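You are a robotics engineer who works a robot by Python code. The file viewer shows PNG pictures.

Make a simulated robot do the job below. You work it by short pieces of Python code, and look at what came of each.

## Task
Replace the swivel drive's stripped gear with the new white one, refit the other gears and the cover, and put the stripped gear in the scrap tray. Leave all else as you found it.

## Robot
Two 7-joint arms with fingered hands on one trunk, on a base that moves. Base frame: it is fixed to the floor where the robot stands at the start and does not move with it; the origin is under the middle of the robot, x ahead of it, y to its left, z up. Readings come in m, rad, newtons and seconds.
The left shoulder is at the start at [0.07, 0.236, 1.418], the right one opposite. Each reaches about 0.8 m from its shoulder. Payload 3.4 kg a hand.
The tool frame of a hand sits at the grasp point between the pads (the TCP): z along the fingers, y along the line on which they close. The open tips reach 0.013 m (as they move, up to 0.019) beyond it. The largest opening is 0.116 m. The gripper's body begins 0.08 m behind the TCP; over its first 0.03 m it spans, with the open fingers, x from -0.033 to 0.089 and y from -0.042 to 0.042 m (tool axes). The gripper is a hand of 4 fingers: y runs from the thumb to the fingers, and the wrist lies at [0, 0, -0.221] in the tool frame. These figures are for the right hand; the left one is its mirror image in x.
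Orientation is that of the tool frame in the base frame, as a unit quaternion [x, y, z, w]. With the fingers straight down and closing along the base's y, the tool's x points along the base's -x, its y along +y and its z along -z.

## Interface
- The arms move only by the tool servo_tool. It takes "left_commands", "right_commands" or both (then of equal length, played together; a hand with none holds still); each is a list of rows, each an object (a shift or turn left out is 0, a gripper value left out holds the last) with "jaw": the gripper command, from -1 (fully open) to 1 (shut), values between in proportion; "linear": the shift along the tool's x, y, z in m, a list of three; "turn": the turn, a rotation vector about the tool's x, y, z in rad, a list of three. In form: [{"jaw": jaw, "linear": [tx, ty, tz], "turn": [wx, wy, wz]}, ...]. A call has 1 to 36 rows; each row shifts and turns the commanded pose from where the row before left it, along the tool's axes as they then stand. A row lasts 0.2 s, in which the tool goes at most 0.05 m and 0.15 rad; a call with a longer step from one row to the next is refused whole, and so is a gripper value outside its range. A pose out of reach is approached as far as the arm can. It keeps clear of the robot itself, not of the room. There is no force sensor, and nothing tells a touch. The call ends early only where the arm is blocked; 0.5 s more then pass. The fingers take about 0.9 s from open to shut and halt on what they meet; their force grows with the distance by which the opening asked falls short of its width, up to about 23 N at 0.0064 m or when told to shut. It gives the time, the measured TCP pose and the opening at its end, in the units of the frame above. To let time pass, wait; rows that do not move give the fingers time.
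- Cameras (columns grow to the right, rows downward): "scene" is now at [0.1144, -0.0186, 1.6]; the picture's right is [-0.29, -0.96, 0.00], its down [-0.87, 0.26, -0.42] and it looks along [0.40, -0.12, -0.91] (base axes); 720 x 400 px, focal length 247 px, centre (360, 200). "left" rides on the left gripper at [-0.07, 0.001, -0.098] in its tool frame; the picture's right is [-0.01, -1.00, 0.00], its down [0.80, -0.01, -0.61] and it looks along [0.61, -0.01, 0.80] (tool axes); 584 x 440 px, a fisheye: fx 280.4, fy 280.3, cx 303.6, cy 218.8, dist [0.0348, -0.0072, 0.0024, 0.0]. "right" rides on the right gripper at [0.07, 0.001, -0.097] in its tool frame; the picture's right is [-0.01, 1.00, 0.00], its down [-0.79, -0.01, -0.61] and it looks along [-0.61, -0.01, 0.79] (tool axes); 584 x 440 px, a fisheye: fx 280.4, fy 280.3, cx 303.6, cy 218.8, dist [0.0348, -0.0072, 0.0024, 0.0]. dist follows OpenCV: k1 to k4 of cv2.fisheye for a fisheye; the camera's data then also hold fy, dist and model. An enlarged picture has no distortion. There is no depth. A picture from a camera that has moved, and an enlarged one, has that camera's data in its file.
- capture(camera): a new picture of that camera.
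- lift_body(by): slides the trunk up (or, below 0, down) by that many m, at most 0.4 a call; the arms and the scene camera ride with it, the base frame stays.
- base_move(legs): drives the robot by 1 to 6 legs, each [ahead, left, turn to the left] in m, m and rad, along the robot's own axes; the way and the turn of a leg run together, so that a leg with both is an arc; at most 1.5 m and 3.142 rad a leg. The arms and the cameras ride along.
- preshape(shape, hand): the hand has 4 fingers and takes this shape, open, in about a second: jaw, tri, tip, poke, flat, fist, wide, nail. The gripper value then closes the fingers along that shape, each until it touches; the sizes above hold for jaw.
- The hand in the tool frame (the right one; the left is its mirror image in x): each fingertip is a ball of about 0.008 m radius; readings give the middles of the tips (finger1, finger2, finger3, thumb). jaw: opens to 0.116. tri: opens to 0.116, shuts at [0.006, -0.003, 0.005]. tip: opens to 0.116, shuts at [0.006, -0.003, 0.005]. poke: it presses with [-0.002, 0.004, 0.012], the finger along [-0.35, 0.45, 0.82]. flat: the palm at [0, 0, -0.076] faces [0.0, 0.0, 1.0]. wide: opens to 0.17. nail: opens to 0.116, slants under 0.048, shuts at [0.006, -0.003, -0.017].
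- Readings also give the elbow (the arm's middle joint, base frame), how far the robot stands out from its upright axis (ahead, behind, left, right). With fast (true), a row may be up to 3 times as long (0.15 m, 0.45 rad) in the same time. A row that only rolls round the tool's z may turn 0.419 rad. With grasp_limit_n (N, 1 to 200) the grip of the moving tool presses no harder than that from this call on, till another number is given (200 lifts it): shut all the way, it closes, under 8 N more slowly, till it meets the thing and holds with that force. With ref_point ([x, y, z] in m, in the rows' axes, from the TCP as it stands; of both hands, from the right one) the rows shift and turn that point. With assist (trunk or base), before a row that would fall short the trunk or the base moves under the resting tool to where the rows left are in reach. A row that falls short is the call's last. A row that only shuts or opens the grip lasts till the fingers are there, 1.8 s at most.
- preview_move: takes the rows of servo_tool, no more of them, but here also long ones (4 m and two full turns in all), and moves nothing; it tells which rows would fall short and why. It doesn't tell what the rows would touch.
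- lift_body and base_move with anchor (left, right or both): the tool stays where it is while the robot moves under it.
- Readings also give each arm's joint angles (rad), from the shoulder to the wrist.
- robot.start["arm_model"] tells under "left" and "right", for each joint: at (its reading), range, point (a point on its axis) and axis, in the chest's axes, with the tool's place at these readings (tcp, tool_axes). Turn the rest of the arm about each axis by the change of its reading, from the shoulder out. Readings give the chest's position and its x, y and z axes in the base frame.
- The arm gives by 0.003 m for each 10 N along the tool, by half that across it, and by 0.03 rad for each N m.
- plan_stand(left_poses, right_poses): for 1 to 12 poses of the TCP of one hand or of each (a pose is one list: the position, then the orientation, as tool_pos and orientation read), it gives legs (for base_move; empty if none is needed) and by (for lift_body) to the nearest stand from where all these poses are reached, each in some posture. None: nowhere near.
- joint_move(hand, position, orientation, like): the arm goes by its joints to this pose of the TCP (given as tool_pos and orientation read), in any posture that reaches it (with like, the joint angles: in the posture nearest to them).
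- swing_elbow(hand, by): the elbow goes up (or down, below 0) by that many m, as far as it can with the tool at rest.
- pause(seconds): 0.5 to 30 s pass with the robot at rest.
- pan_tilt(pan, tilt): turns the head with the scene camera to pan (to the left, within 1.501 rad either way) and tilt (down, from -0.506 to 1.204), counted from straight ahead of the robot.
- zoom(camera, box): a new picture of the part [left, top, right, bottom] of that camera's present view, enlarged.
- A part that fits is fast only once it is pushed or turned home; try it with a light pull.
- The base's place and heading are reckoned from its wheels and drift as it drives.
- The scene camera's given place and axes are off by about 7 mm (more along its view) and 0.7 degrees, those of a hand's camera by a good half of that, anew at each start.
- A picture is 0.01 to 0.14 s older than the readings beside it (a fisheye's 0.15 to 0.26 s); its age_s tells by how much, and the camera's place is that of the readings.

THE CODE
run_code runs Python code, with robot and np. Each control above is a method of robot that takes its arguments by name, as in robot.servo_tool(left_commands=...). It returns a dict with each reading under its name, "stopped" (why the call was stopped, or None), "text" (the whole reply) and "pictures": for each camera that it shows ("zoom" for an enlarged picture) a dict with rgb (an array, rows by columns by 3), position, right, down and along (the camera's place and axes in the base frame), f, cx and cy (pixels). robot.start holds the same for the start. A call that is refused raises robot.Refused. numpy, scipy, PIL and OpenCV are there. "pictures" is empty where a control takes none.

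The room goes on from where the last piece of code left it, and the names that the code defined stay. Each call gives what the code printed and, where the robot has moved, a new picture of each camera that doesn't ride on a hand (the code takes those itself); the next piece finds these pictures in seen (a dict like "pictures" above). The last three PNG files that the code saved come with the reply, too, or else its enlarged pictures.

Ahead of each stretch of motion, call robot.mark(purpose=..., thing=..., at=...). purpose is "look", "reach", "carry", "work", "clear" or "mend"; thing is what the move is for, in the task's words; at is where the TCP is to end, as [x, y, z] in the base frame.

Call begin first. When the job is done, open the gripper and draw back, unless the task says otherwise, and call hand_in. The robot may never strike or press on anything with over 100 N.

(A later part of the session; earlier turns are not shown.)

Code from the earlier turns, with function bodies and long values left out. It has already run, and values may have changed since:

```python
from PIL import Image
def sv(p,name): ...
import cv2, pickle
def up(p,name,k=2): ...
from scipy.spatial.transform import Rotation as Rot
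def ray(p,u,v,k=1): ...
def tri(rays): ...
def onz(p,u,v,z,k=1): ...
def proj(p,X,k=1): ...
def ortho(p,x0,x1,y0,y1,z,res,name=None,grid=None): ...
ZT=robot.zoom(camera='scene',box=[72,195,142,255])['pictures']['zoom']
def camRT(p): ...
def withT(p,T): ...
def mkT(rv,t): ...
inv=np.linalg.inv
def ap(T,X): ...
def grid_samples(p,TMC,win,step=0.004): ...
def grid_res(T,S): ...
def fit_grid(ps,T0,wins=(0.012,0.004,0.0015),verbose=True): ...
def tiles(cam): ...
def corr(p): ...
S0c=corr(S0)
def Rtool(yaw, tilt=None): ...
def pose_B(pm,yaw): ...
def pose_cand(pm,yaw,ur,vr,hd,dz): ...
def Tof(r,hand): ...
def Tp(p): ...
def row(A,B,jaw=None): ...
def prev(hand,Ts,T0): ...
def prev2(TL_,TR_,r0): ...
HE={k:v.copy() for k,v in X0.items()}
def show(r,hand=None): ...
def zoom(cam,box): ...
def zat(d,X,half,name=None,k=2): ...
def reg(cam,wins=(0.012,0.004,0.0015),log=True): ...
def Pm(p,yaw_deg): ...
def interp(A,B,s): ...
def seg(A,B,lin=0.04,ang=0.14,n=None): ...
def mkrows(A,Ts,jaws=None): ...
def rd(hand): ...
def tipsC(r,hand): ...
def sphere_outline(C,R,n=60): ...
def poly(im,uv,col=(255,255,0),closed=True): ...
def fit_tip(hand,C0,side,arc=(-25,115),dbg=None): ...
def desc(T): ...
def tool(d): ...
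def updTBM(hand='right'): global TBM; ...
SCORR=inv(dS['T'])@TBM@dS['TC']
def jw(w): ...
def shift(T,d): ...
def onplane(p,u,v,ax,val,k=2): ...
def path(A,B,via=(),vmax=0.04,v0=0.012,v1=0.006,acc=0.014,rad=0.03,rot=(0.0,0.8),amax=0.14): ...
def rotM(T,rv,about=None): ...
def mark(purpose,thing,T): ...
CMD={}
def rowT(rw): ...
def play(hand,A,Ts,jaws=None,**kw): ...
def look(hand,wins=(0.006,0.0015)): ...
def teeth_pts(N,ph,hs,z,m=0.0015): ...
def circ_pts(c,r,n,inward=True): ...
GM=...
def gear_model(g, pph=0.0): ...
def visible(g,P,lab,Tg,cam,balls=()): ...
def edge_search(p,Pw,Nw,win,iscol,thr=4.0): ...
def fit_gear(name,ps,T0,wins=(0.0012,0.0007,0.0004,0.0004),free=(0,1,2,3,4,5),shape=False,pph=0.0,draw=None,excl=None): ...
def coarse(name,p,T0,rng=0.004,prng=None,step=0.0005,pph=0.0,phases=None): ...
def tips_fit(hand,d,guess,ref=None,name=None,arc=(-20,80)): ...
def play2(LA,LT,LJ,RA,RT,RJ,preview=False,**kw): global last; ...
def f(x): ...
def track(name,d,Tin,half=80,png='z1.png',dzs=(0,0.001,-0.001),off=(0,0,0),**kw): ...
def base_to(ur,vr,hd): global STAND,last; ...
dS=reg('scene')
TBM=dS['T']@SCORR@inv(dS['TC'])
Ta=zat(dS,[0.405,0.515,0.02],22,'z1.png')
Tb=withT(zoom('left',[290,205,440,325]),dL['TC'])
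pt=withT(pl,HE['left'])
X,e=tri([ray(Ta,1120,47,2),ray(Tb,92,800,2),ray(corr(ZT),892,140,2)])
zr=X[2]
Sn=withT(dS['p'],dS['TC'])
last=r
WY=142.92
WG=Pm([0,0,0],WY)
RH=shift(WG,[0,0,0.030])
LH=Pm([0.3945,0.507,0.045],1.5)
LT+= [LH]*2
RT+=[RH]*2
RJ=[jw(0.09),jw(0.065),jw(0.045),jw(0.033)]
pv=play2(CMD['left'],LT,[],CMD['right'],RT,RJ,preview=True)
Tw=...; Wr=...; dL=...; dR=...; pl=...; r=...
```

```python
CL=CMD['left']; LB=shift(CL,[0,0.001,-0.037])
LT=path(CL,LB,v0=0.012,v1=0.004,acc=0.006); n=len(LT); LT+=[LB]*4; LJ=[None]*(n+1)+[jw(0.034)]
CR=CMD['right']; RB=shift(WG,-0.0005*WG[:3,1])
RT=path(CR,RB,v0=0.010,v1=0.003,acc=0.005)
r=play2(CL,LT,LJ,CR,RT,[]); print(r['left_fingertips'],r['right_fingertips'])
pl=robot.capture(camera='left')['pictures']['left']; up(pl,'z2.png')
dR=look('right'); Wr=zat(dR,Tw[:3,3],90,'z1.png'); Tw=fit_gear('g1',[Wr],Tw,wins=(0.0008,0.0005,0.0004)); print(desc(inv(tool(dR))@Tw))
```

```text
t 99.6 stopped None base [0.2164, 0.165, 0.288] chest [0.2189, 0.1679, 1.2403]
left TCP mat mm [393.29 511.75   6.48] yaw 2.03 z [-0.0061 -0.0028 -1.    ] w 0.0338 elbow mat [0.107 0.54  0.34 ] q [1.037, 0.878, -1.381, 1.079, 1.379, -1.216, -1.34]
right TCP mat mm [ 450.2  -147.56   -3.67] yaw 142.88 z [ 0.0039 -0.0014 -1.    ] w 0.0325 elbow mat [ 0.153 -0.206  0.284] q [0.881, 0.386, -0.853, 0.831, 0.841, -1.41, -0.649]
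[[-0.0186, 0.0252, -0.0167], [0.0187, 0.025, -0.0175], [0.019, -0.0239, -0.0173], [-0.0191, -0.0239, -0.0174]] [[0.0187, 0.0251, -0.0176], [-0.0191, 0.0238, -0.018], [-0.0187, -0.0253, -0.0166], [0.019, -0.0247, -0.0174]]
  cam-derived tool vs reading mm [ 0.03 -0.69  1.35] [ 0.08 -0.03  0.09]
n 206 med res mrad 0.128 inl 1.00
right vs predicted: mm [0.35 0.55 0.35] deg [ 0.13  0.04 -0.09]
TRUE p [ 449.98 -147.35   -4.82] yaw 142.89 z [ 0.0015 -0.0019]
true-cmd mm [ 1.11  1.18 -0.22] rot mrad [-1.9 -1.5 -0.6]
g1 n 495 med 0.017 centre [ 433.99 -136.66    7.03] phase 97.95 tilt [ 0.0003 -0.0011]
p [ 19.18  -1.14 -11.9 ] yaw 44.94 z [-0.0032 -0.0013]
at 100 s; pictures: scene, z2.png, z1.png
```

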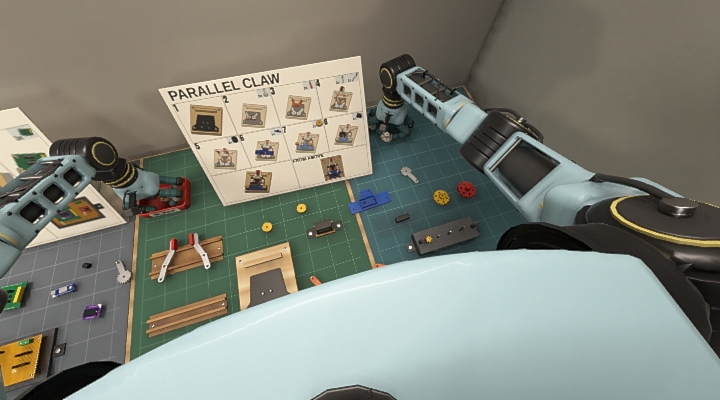

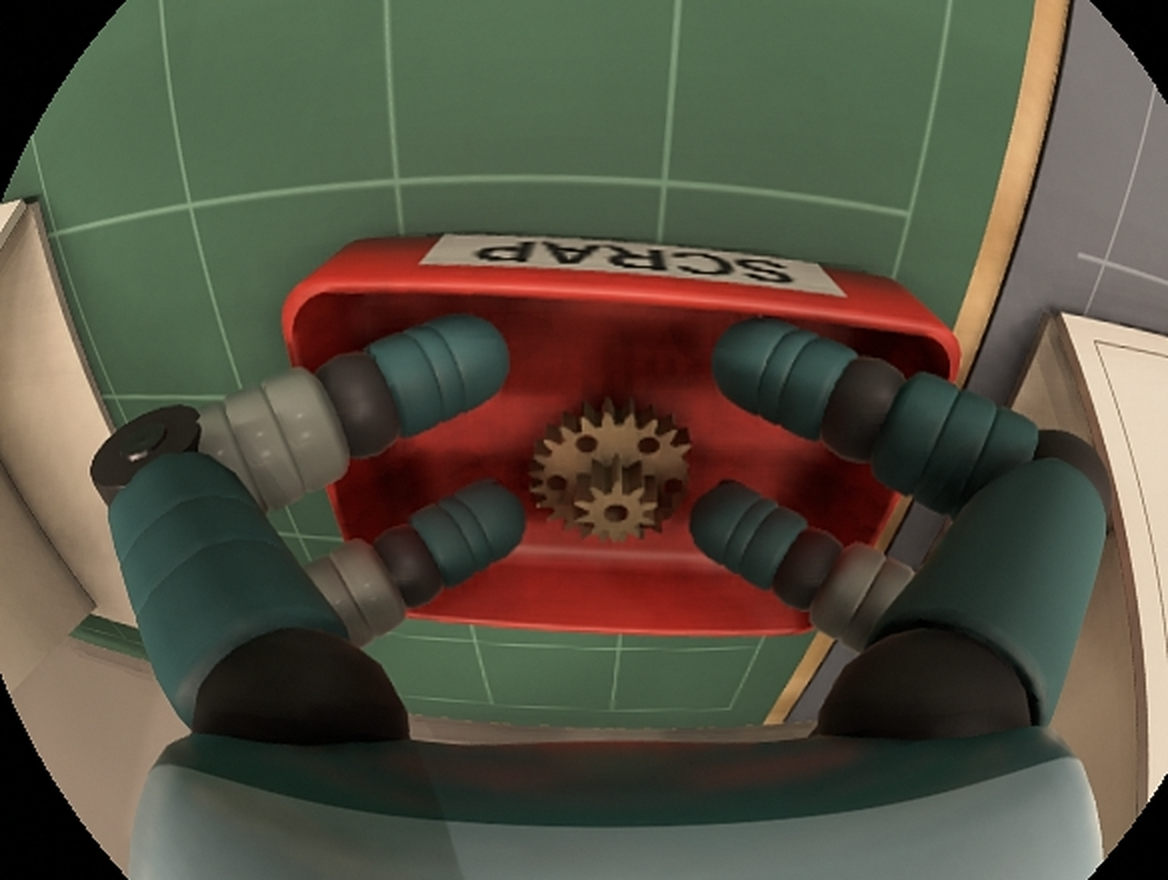

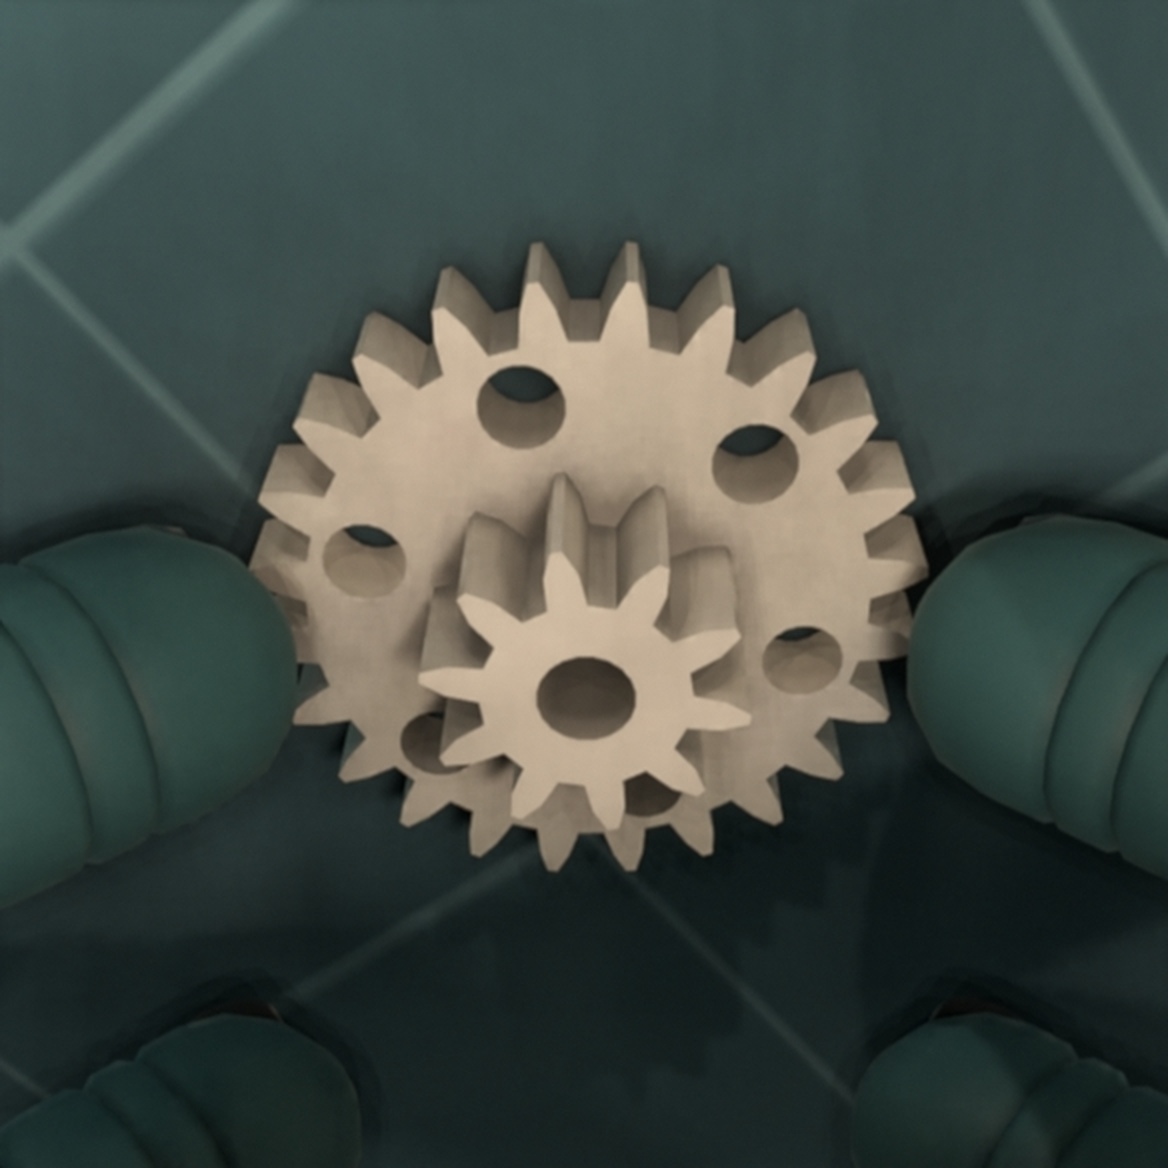

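```python
import inspect
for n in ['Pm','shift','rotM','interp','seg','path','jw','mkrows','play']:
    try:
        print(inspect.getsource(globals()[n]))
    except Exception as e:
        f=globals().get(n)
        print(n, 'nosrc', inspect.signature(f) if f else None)
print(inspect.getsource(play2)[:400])
show(last)
for h in CMD: print(h,desc(CMD[h]))
print(GM)
r=robot.capture(camera='right'); up(r['pictures']['right'],'a.png',2)
r=robot.capture(camera='scene'); up(r['pictures']['scene'],'b.png',2)
r=robot.capture(camera='left'); up(r['pictures']['left'],'c.png',2)
```

```text
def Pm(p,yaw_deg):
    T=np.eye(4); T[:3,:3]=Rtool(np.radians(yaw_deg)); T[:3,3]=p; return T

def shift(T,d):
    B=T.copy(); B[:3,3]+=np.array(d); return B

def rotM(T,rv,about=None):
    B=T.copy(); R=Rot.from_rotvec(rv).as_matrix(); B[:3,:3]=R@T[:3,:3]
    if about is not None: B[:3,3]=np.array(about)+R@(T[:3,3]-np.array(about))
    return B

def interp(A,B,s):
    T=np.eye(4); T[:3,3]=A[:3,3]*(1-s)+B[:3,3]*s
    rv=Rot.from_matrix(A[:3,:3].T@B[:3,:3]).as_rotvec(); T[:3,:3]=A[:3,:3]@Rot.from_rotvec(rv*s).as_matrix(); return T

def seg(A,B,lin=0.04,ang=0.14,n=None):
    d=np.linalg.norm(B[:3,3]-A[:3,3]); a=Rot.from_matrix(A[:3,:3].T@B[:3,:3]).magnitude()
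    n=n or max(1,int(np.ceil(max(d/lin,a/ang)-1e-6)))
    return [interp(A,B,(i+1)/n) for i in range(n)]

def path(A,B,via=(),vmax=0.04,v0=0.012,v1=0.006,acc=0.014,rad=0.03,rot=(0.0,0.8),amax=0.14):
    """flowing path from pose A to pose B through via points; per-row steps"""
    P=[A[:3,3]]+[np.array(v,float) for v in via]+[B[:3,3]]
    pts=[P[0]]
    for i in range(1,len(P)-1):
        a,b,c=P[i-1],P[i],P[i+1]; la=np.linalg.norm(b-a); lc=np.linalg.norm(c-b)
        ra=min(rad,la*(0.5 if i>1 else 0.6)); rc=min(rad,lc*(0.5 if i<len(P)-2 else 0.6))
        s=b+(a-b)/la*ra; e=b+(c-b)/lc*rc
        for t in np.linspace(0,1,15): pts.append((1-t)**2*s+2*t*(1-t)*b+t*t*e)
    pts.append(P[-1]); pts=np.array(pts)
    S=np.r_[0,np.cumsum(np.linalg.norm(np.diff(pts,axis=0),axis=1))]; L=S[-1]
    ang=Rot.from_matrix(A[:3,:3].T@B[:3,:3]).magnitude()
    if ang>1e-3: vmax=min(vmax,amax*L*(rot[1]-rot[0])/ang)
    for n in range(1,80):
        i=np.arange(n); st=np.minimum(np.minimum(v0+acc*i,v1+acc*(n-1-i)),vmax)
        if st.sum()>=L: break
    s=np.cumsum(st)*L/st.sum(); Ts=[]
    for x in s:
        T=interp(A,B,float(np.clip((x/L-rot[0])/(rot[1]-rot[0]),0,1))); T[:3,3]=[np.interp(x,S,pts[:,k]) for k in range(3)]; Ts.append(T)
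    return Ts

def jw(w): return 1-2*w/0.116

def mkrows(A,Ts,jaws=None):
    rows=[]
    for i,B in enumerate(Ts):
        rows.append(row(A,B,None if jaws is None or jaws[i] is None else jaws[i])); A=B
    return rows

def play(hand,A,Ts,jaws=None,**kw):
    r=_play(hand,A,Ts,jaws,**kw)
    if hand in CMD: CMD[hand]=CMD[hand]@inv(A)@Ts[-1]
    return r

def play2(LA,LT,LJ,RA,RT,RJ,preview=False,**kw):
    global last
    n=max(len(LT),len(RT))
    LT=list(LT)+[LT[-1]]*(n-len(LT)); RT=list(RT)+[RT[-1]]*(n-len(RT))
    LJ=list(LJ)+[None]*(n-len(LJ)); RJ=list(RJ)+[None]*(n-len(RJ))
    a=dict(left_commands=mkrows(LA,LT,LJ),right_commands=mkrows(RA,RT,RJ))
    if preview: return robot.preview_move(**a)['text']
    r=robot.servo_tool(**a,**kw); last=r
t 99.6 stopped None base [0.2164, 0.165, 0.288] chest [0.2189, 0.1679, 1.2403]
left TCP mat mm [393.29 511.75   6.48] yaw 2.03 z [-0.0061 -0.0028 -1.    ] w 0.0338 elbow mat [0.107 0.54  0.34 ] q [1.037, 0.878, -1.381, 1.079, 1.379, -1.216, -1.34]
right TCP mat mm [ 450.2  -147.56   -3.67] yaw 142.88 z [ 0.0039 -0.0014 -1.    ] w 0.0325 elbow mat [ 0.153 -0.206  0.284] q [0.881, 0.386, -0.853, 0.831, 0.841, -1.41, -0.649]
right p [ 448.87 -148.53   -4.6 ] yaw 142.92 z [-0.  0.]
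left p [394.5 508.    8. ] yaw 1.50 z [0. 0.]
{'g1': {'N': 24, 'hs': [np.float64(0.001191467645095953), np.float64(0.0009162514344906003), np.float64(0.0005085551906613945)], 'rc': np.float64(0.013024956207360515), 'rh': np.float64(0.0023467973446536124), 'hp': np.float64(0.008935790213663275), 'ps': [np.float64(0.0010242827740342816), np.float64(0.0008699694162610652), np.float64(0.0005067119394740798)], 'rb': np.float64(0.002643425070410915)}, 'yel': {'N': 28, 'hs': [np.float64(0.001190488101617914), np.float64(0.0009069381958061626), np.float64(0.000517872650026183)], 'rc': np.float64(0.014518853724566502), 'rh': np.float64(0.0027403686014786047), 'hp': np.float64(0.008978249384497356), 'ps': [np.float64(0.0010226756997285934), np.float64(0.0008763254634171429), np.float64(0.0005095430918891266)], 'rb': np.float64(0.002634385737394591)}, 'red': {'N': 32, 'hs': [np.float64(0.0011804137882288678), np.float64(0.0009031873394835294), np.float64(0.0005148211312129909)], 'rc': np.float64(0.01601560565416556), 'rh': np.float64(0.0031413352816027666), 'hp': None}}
at 100 s; pictures: a.png, b.png, c.png
```

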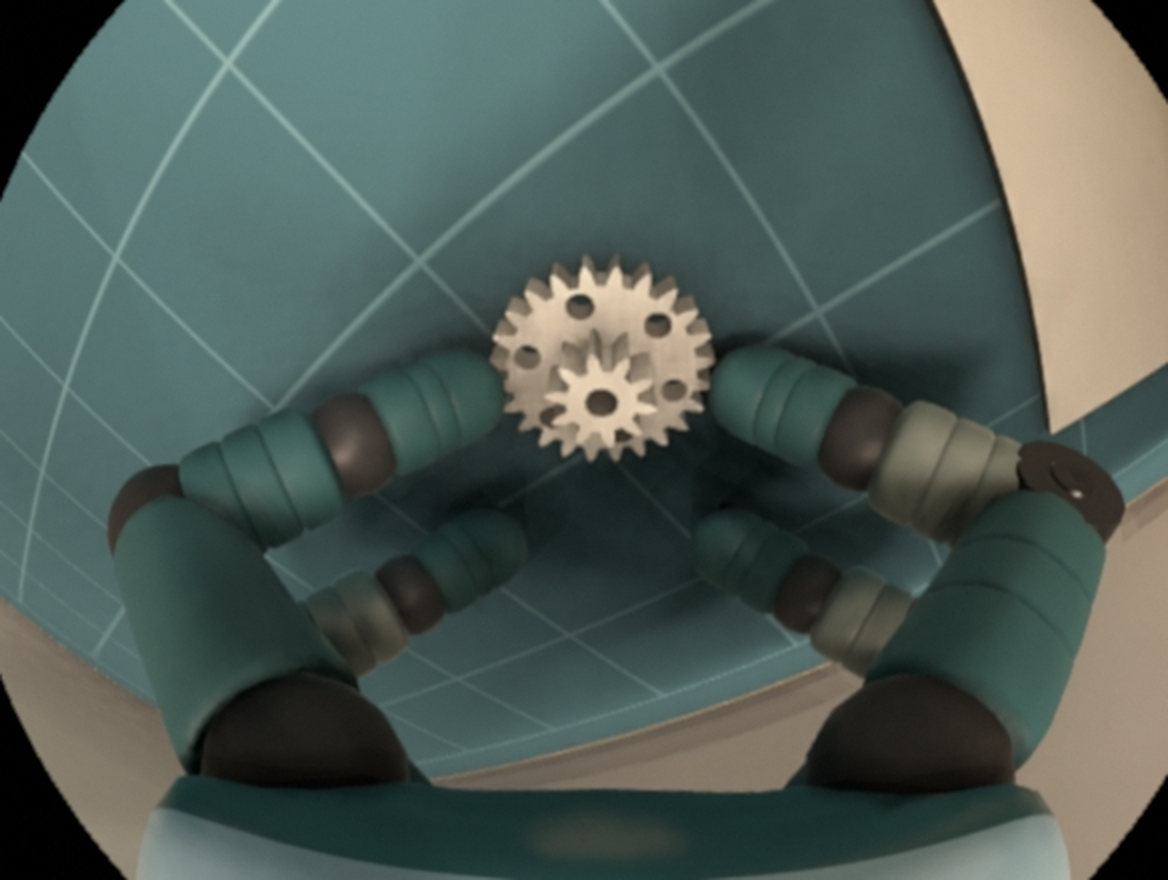

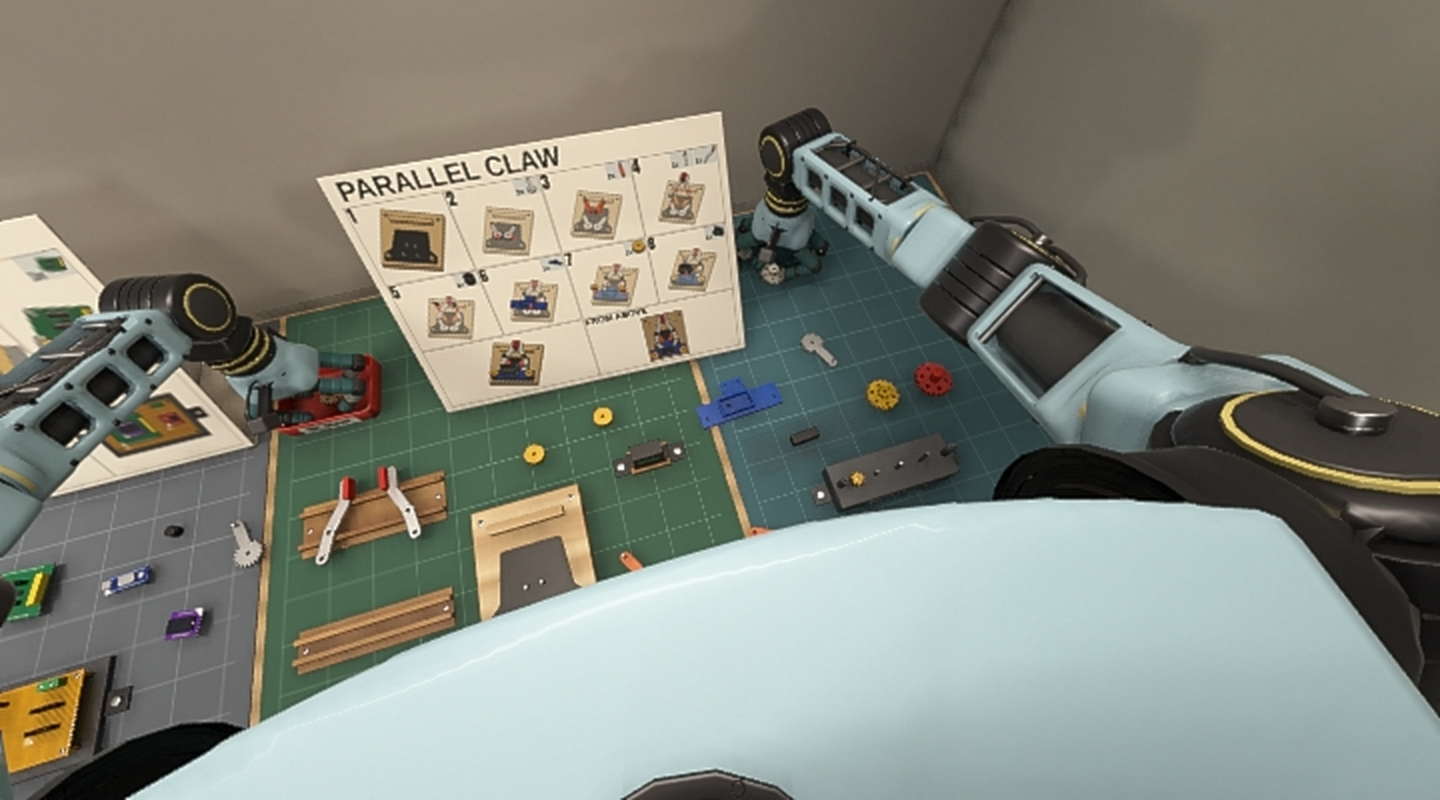

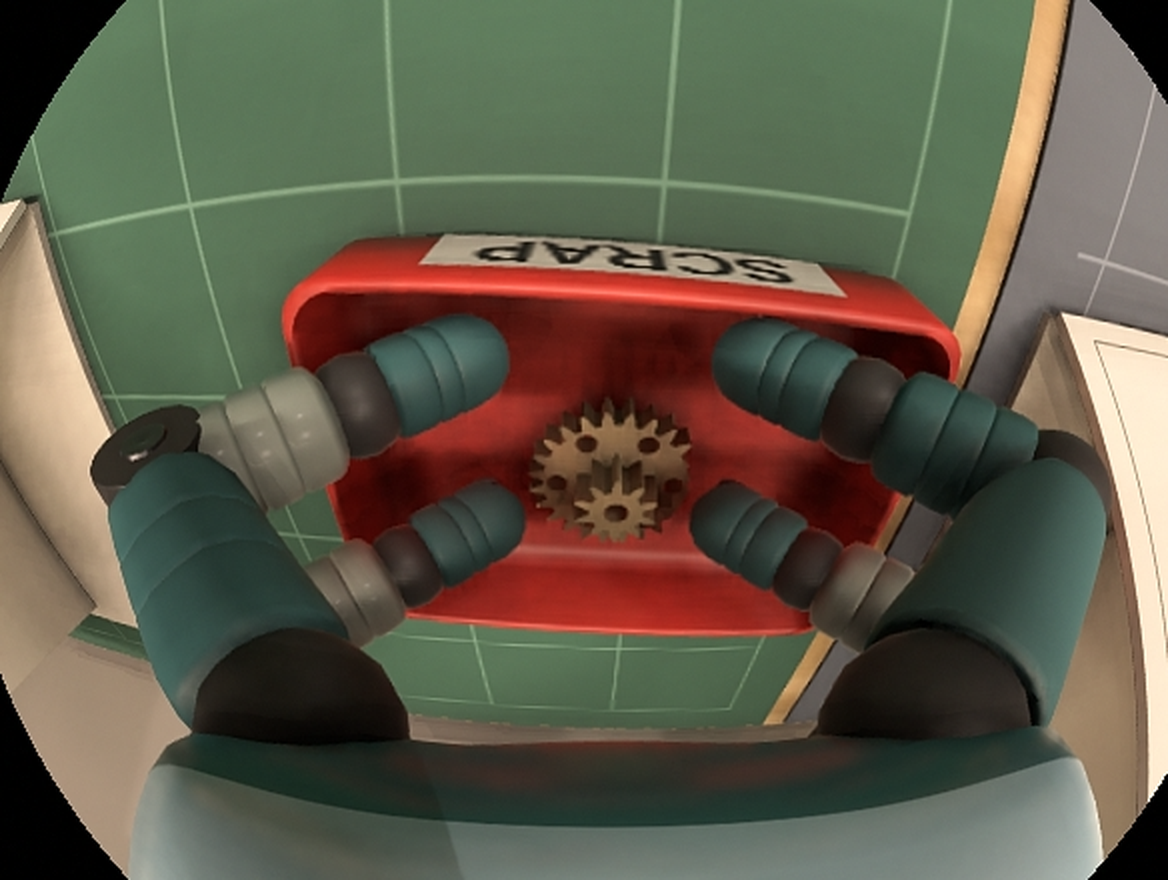

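```python
A=CMD['right'].copy()
B=A@mkT([0,0,0],[0,-0.0011,0]); B=shift(B,[0,0,0.0002])
mark('reach','new white gear',B)
play('right',A,[B,B,B],[None,None,1.0],grasp_limit_n=5)
print(last['text'][:600])
dR=look('right')
Tin=inv(tool(dR))@Tw
Tg,Tin,p=track('g1',dR,Tin)
up(dR['p'],'a.png',2)
```

```text
t 101.0 stopped None base [0.2164, 0.165, 0.288] chest [0.2188, 0.1679, 1.2403]
right TCP mat mm [ 449.44 -149.42   -5.37] yaw 142.88 z [ 0.0022 -0.0005 -1.    ] w 0.0207 elbow mat [ 0.153 -0.206  0.284] q [0.881, 0.387, -0.853, 0.831, 0.843, -1.41, -0.651]
 tips [[0.0189, 0.0207, -0.0167], [-0.0189, 0.0118, -0.018], [-0.0189, -0.012, -0.0168], [0.0193, -0.0221, -0.0166]]
t: 101.0
left_tool_pos: [0.6049, 0.7013, 0.8097]
left_orientation: [0.987, 0.161, -0.003, 0.002]
left_grip_width: 0.0338
left_shape: nail
left_fingertips: [[-0.0186, 0.0252, -0.0167], [0.0187, 0.025, -0.0175], [0.019, -0.0239, -0.0173], [-0.0191, -0.0239, -0.0174]]
left_joint angles: [1.037, 0.878, -1.381, 1.079, 1.379, -1.216, -1.34]
left_elbow: [0.3222, 0.6475, 1.1436]
right_tool_pos: [0.8465, 0.0834, 0.7981]
right_orientation: [0.179, 0.984, 0.0, 0.001]
right_grip_width: 0.0207
right_shape: nail
right_fingertips: [[0.0189, 0.0207, -0.0167], [-0.0189, 0.0118, -0.018], [-0.0189, -0.012, -0.01
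  cam-derived tool vs reading mm [-0.69  2.01 -1.41] [ 0.   -0.03  0.17]
n 199 med res mrad 0.112 inl 1.00
right vs predicted: mm [-1.1  -0.25 -0.28] deg [ 0.04  0.04 -0.19]
TRUE p [ 450.08 -148.38   -4.29] yaw 142.89 z [ 0.0011 -0.0015]
true-cmd mm [1.87 1.03 0.11] rot mrad [-1.5 -1.1 -0.6]
g1 n 443 med 0.015 centre [ 433.87 -137.24    7.02] phase 97.84 tilt [-0.0001 -0.0038]
in hand p [ 19.63  -0.91 -11.34] yaw 45.04 z [-0.0039 -0.0037]
at 101 s; pictures: scene, z1.png, a.png
```

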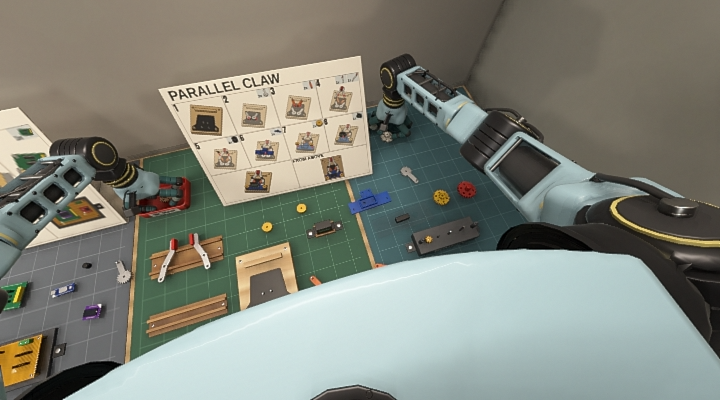

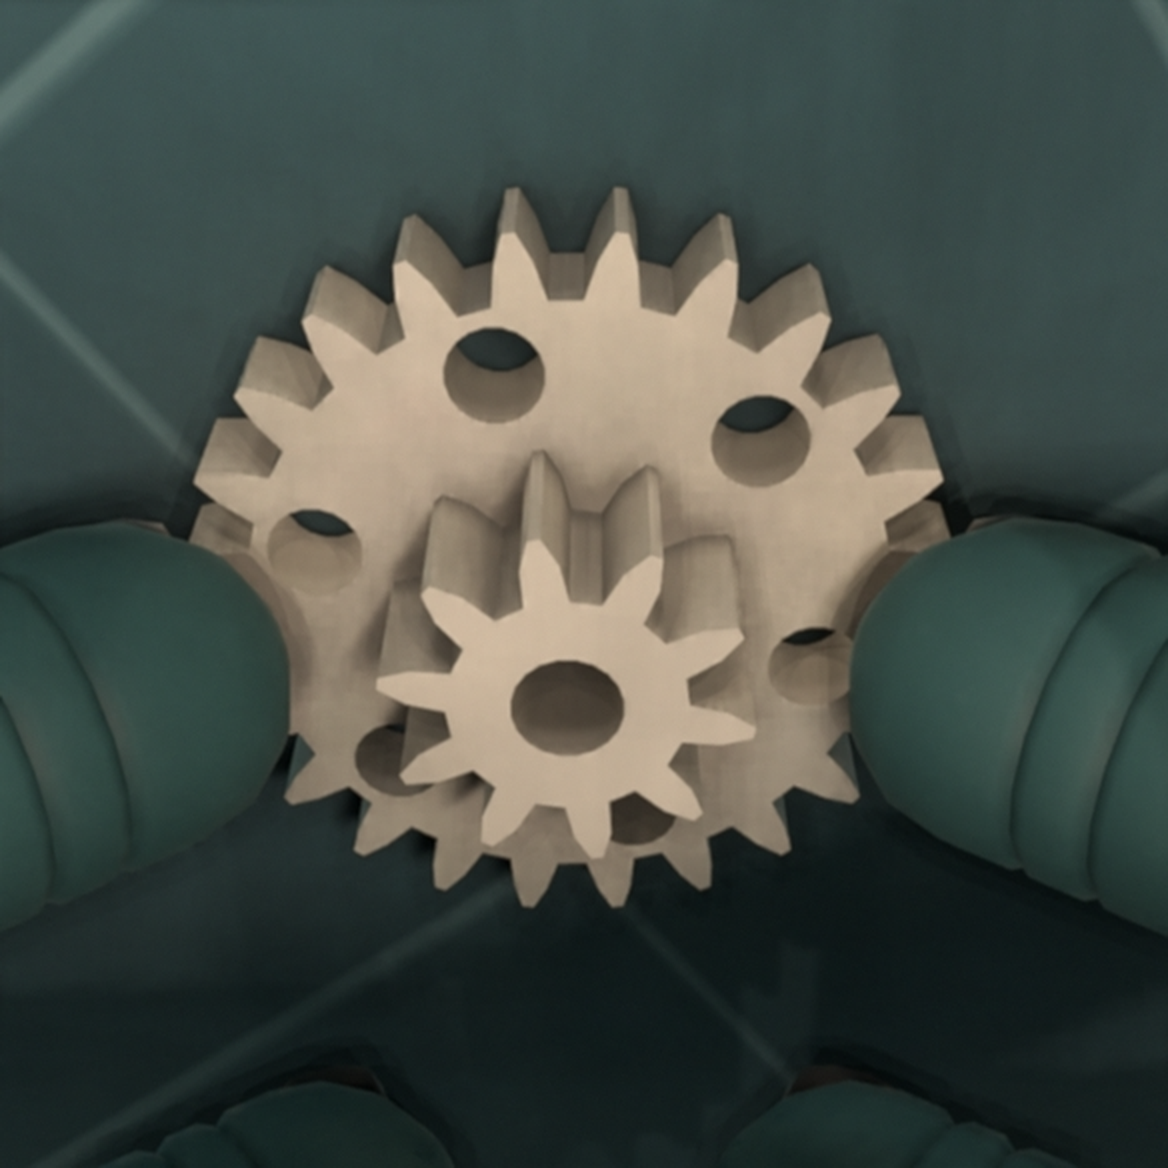

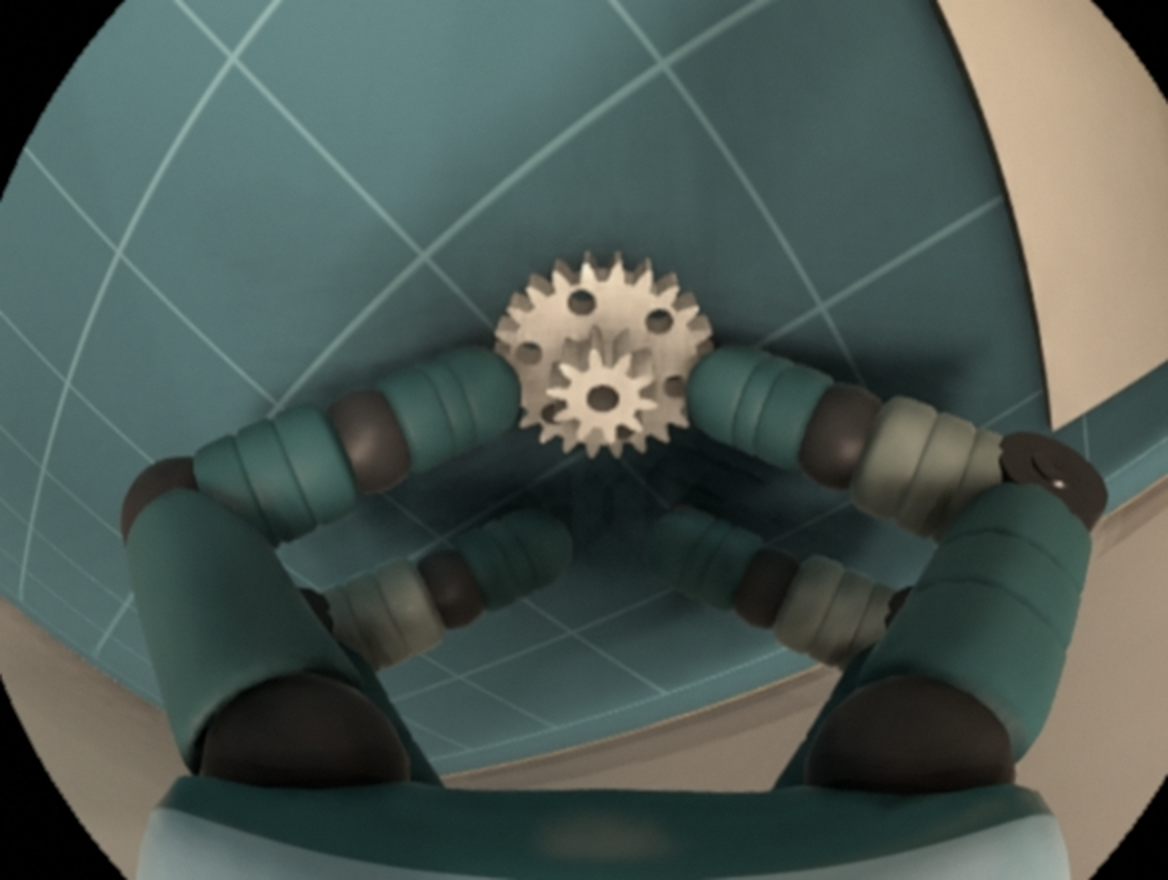

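```python
RA=CMD['right'].copy(); LA=CMD['left'].copy()
RT=[shift(RA,[0,0,z]) for z in (0.0015,0.004,0.008,0.013,0.018,0.02,0.02)]
LT=[shift(LA,[0,0,z]) for z in (0.006,0.018,0.034,0.05,0.064,0.072,0.075)]
mark('carry','new white gear',RT[-1])
play2(LA,LT,[None]*7,RA,RT,[None]*7)
dR=look('right')
Tg,Tin,p=track('g1',dR,Tin)
up(dR['p'],'a.png',2)
r=robot.capture(camera='left'); up(r['pictures']['left'],'c.png',1)
```

```text
t 102.9 stopped None base [0.2164, 0.165, 0.288] chest [0.2188, 0.1679, 1.2403]
left TCP mat mm [391.61 511.06  81.98] yaw 2.03 z [-0.0061 -0.0028 -1.    ] w 0.0338 elbow mat [0.096 0.559 0.369] q [1.131, 0.99, -1.326, 1.265, 1.384, -1.381, -1.278]
right TCP mat mm [ 447.48 -149.68   15.53] yaw 142.88 z [ 0.0039 -0.0014 -1.    ] w 0.017 elbow mat [ 0.152 -0.217  0.286] q [0.88, 0.424, -0.841, 0.922, 0.85, -1.468, -0.621]
  cam-derived tool vs reading mm [-1.07  2.45  0.39] [-0.01  0.08 -0.04]
n 256 med res mrad 0.085 inl 1.00
right vs predicted: mm [-0.83 -0.28 -0.11] deg [-0.01 -0.11 -0.03]
TRUE p [ 448.85 -148.85   15.04] yaw 142.87 z [ 0.0019 -0.002 ]
true-cmd mm [ 0.64  0.56 -0.56] rot mrad [-2.  -1.9 -0.8]
g1 n 440 med 0.013 centre [ 432.83 -137.55   25.67] phase 97.99 tilt [-0.0088  0.0246]
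in hand p [ 19.56  -0.66 -10.68] yaw 44.88 z [0.0192 0.0138]
at 103 s; pictures: scene, z1.png, a.png, c.png
```

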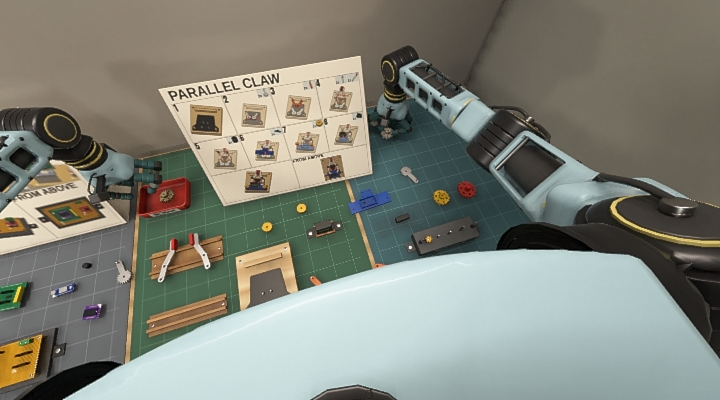

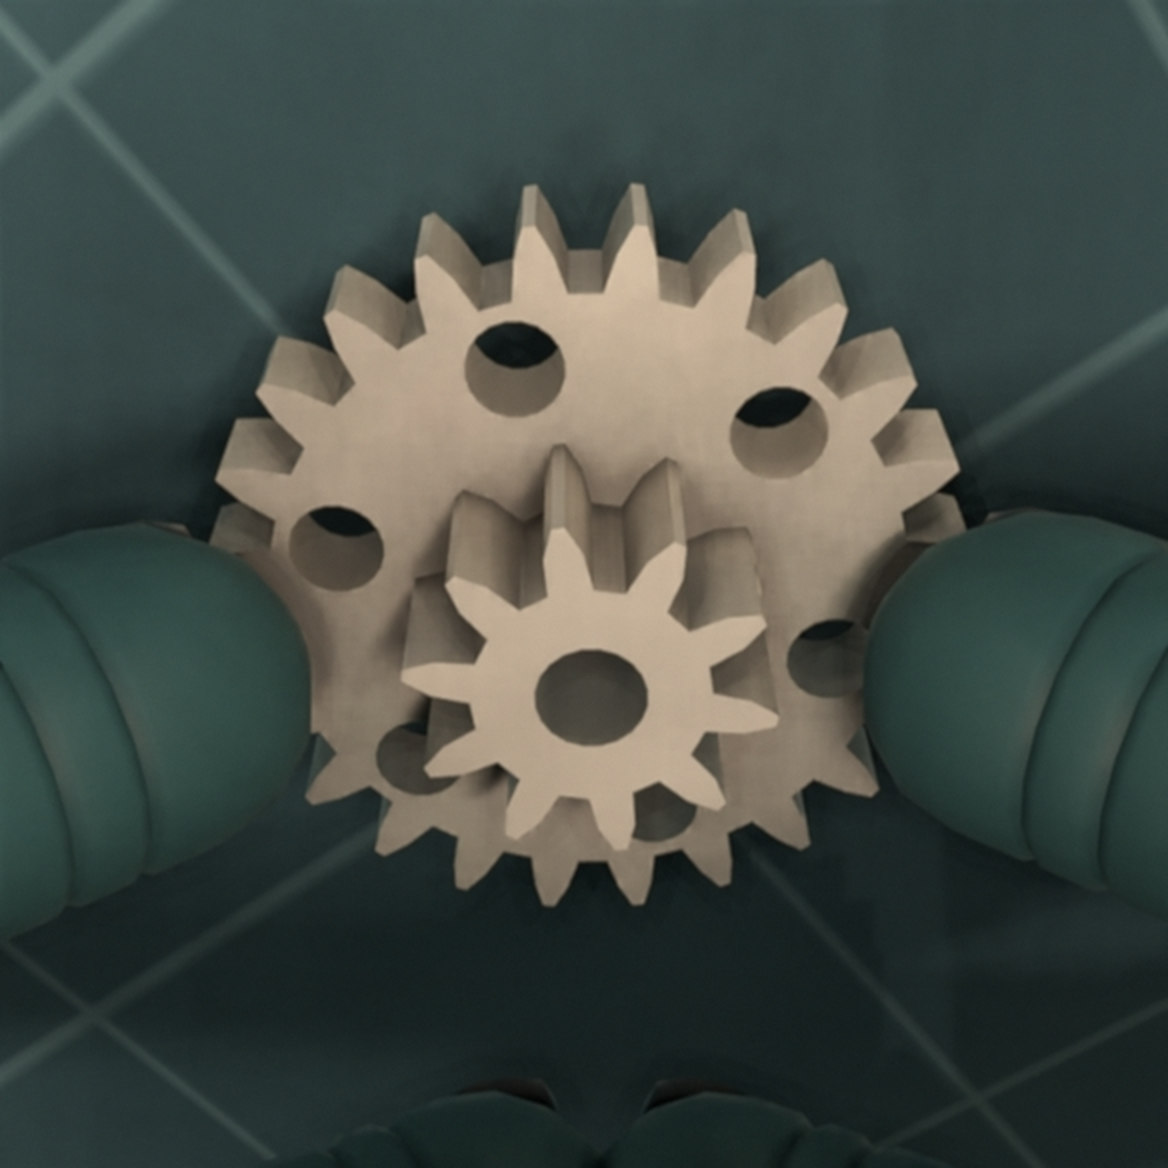

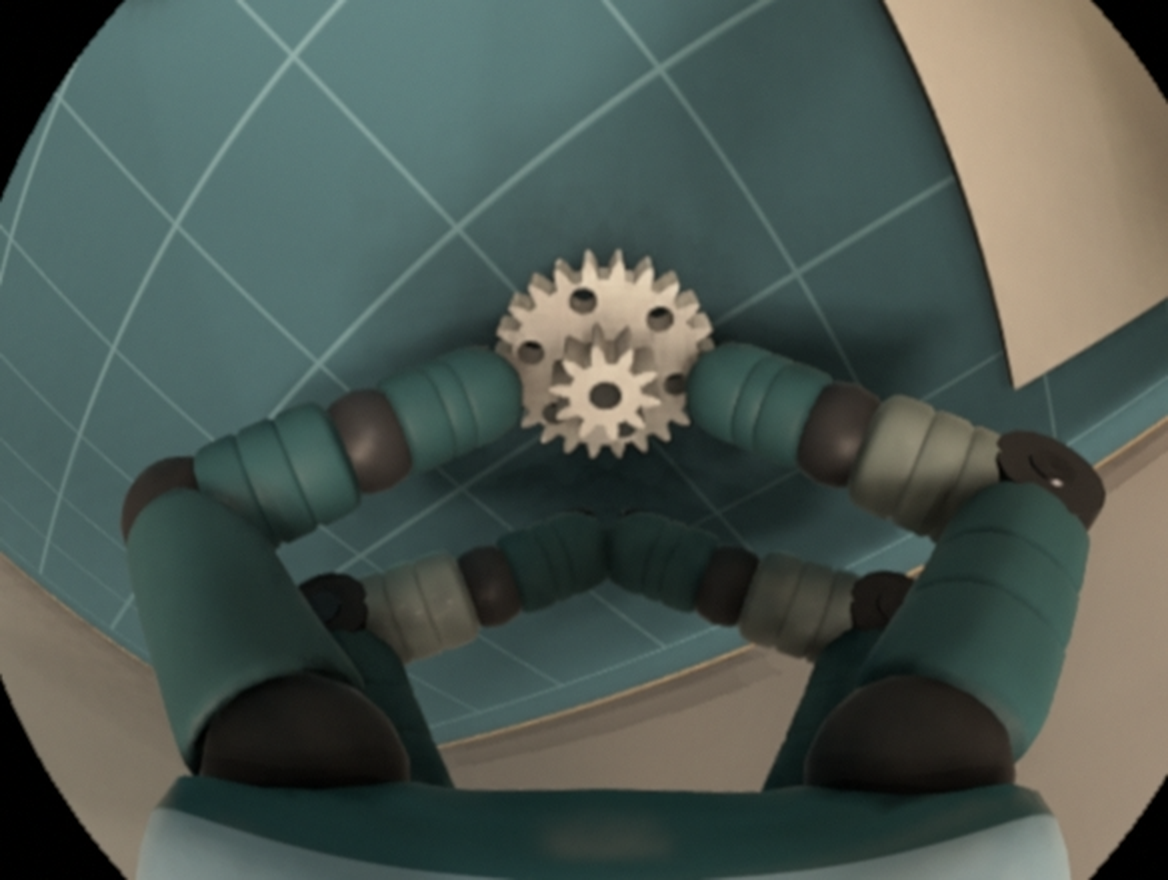

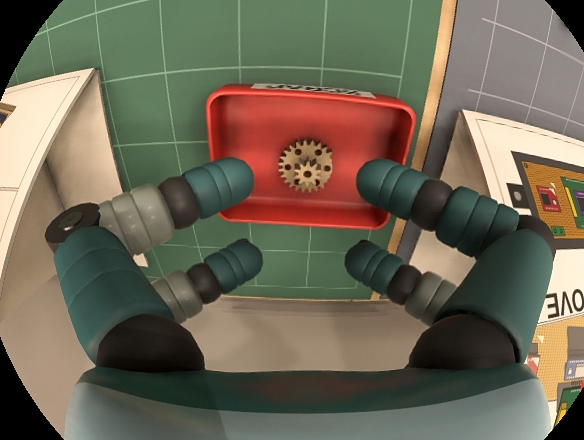

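```python
print({k:[ (j['range']) for j in v['joints']] if 'joints' in v else v for k,v in robot.start['arm_model'].items() if k=='right'})
RA=CMD['right'].copy(); LA=CMD['left'].copy()
RB=Pm([0.25,-0.075,0.05],104); LB=Pm([0.23,0.46,0.09],1.5)
RT=path(RA,RB,via=[[0.40,-0.155,0.045],[0.30,-0.14,0.05]],vmax=0.03,v0=0.008,v1=0.008,acc=0.008,rad=0.04,rot=(0.25,1.0))
LT=path(LA,LB,via=[[0.30,0.50,0.09]],vmax=0.025,v0=0.008,v1=0.008,acc=0.008)
print(len(RT),len(LT))
print(play2(LA,LT,[],RA,RT,[],preview=True))
```

```text
{'right': {'at': [0.42743, 0.75102, -0.78453, 2.11045, 0.84823, -1.79001, -0.62012], 'range': [[-1.15192, 2.96706], [-0.40143, 2.56563], [-2.56563, 2.56563], [0.03491, 2.51327], [-2.86234, 2.86234], [-2.00713, 2.00713], [-3.00197, 3.00197]], 'point': [[0.0672, -0.169, 0.0003], [0.0672, -0.2359, 0.0003], [0.0921, -0.2919, -0.0543], [0.1746, -0.4077, -0.1856], [0.2497, -0.3398, -0.1829], [0.3669, -0.176, -0.1378], [0.367, -0.176, -0.1928]], 'axis': [[0.0, -1.0, 0.0002], [-0.9092, -0.0001, -0.4163], [0.3044, -0.6824, -0.6646], [0.4412, -0.5173, 0.7333], [0.5678, 0.7937, 0.2182], [0.813, -0.5822, 0.002], [0.0021, -0.0005, -1.0]], 'slides': [False, False, False, False, False, False, False], 'tcp': [0.3673, -0.1761, -0.3593], 'tool_axes': [[-1.0, 0.0013, -0.0021], [0.0013, 1.0, -0.0005], [0.0021, -0.0005, -1.0]]}}
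11 10
every row is in reach
left fingertips at the last pose, as now bent (base frame): [[0.451, 0.577, 0.911], [0.487, 0.589, 0.911], [0.472, 0.635, 0.911], [0.435, 0.624, 0.911]]
right fingertips at the last pose, as now bent (base frame): [[0.643, 0.124, 0.87], [0.65, 0.084, 0.872], [0.639, 0.078, 0.871], [0.606, 0.103, 0.87]]
at 103 s; pictures: scene
```

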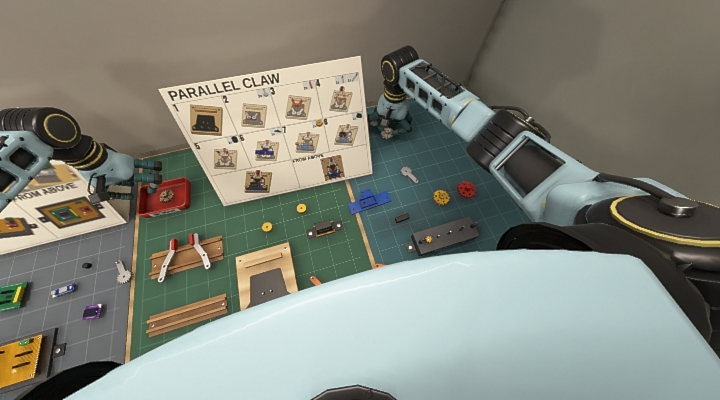

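```python
def pose7(T):
    B=TBM@T; return [float(x) for x in B[:3,3]]+[float(x) for x in Rot.from_matrix(B[:3,:3]).as_quat()]
U0=0.08617
ps=[Pm([U0,-0.165,z],90) for z in (0.025,0.08)]+[Pm([0.19,-0.209,0.015],90),Pm([0.189,-0.283,0.022],90),Pm([U0,-0.207,0.052],90),Pm([U0,-0.207,0.11],90),Pm([0.165,-0.087,0.014],90),Pm([U0,-0.167,0.12],90)]
print(robot.plan_stand(right_poses=[pose7(T) for T in ps])['text'])
r=robot.capture(camera='scene'); p=r['pictures']['scene']; pS=withT(p,inv(TBM)@camRT(p)@SCORR)
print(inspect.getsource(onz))
for z in (0.24,0.26,0.28): print('other board top right',z,np.round(onz(pS,[20,107],z),3), 'main top left',np.round(onz(pS,[159,89],z),3),'main top right',np.round(onz(pS,[360,56],z),3))
print('other foot',np.round(onz(pS,[127,222],0),3))
print(last['text'])
```

```text
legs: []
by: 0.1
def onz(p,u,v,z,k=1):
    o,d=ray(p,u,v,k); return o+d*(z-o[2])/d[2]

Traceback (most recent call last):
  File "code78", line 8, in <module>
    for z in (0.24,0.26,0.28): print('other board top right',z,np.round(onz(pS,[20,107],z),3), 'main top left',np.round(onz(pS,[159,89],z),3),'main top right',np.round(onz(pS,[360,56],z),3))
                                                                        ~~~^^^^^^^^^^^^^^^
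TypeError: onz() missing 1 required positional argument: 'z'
at 103 s; pictures: scene
```

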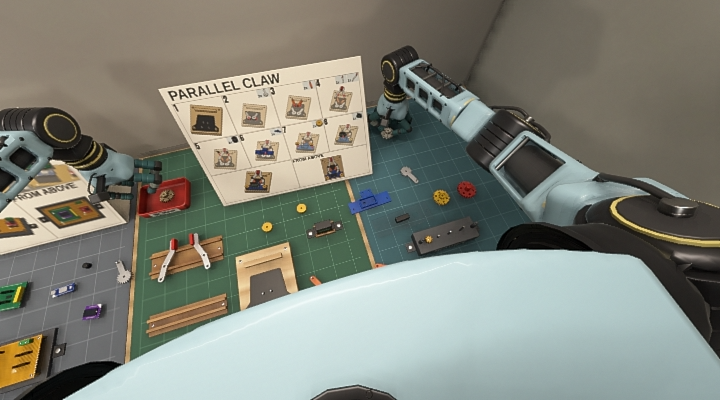

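```python
for z in (0.24,0.26,0.28): print('other board top right',z,np.round(onz(pS,20,107,z),3), 'main top left',np.round(onz(pS,159,89,z),3),'main top right',np.round(onz(pS,360,56,z),3))
print('other foot',np.round(onz(pS,127,222,0),3))
print(last['text'])
print(pS['position'])
```

```text
other board top right 0.24 [0.55  0.647 0.24 ] main top left [0.523 0.376 0.24 ] main top right [ 0.502 -0.069  0.24 ]
other board top right 0.26 [0.52  0.618 0.26 ] main top left [0.495 0.362 0.26 ] main top right [ 0.475 -0.06   0.26 ]
other board top right 0.28 [0.491 0.59  0.28 ] main top left [0.467 0.347 0.28 ] main top right [ 0.449 -0.052  0.28 ]
other foot [0.369 0.619 0.   ]
t: 102.9
left_tool_pos: [0.6035, 0.7003, 0.8852]
left_orientation: [0.987, 0.161, -0.003, 0.002]
left_grip_width: 0.0338
left_shape: nail
left_fingertips: [[-0.0186, 0.0252, -0.0167], [0.0187, 0.025, -0.0175], [0.019, -0.0239, -0.0173], [-0.0188, -0.025, -0.017]]
left_joint angles: [1.131, 0.99, -1.326, 1.265, 1.384, -1.381, -1.278]
left_elbow: [0.307, 0.6621, 1.1725]
right_tool_pos: [0.8447, 0.0826, 0.819]
right_orientation: [0.179, 0.984, 0.0, 0.002]
right_grip_width: 0.017
right_shape: nail
right_fingertips: [[0.0189, 0.0207, -0.0167], [-0.0192, 0.0054, -0.0189], [-0.0193, -0.0055, -0.0176], [0.0193, -0.0221, -0.0166]]
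right_joint angles: [0.88, 0.424, -0.841, 0.922, 0.85, -1.468, -0.621]
right_elbow: [0.5806, -0.0655, 1.0894]
left joints allow a turn about the tool's z of: [1.745, -4.189]
right joints allow a turn about the tool's z of: [3.84, -2.443]
trunk travel left (down, up): [-0.745, 0.195]
robot x, y, heading: [0.2164, 0.165, 0.288]
stands out: [0.639, 0.263, 0.516, 0.402]
chest position: [0.2188, 0.1679, 1.2403]
chest axes: [[0.9575, 0.2886, -0.0032], [-0.2886, 0.9575, -0.0006], [0.0029, 0.0015, 1.0]]
head pan, tilt: [-0.291, 1.138]
[-0.0197  0.0925  0.628 ]
at 103 s; pictures: none, as the robot has not moved
```

```python
V1=-0.14594; VY=-0.17485; VR=-0.20673
def gearT(v,z,ph,u=None): return mkT([0,0,np.radians(ph)],[U0 if u is None else u,v,z])
RB=gearT(V1,0.068,75)@inv(Tin); print(desc(RB))
mark('carry','new white gear',RB)
z0=last['chest position'][2]
last=robot.lift_body(by=0.12); show(last)
dz=last['chest position'][2]-z0; print(dz)
for h in CMD: CMD[h]=shift(CMD[h],[0,0,dz])
dR=look('right')
Tg,Tin,p=track('g1',dR,Tin)
RA=tool(dR); LA=CMD['left'].copy()
RB=gearT(V1,0.068,75)@inv(Tin); LB=Pm([0.22,0.42,0.16],1.5)
RT=path(RA,RB,via=[[0.30,-0.165,0.125],[RB[0,3]+0.005,RB[1,3],0.10]],vmax=0.04,v0=0.010,v1=0.005,acc=0.010,rad=0.05,rot=(0.1,0.8))
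LT=path(LA,LB,via=[[0.31,0.49,0.19]],vmax=0.025,v0=0.008,v1=0.008,acc=0.008)
print(len(RT),len(LT))
print(play2(LA,LT,[],RA,RT,[],preview=True))
```

```text
p [  96.52 -162.31   56.96] yaw 119.89 z [0.0025 0.0235]
t 104.8 stopped None base [0.2164, 0.1649, 0.288] chest [0.2197, 0.1679, 1.3569]
left TCP mat mm [392.46 510.53 201.78] yaw 2.03 z [-0.0061 -0.0028 -1.    ] w 0.0338 elbow mat [0.1   0.562 0.488] q [1.164, 0.995, -1.374, 1.267, 1.408, -1.37, -1.274]
right TCP mat mm [ 447.92 -150.19  134.73] yaw 142.88 z [ 0.0031  0.0013 -1.    ] w 0.017 elbow mat [ 0.153 -0.217  0.406] q [0.888, 0.431, -0.859, 0.923, 0.866, -1.468, -0.616]
0.11660000000000004
  cam-derived tool vs reading mm [-1.29  1.93 -0.09] [ 0.23 -0.12 -0.04]
n 704 med res mrad 0.059 inl 1.00
right vs predicted: mm [-0.69  0.64 -0.83] deg [0.08 0.05 0.08]
TRUE p [ 449.38 -148.63  133.9 ] yaw 142.89 z [ 0.0022 -0.0012]
true-cmd mm [1.17 0.78 1.7 ] rot mrad [-1.2 -2.2 -0.6]
g1 n 441 med 0.013 centre [ 433.35 -137.34  144.54] phase 98.00 tilt [-0.0089  0.0232]
in hand p [ 19.57  -0.66 -10.69] yaw 44.88 z [0.0186 0.0135]
14 11
every row is in reach
left fingertips at the last pose, as now bent (base frame): [[0.453, 0.536, 0.985], [0.489, 0.547, 0.985], [0.474, 0.594, 0.985], [0.437, 0.583, 0.985]]
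right fingertips at the last pose, as now bent (base frame): [[0.512, -0.003, 0.88], [0.529, -0.04, 0.881], [0.521, -0.049, 0.88], [0.482, -0.034, 0.88]]
at 105 s; pictures: scene, z1.png
```

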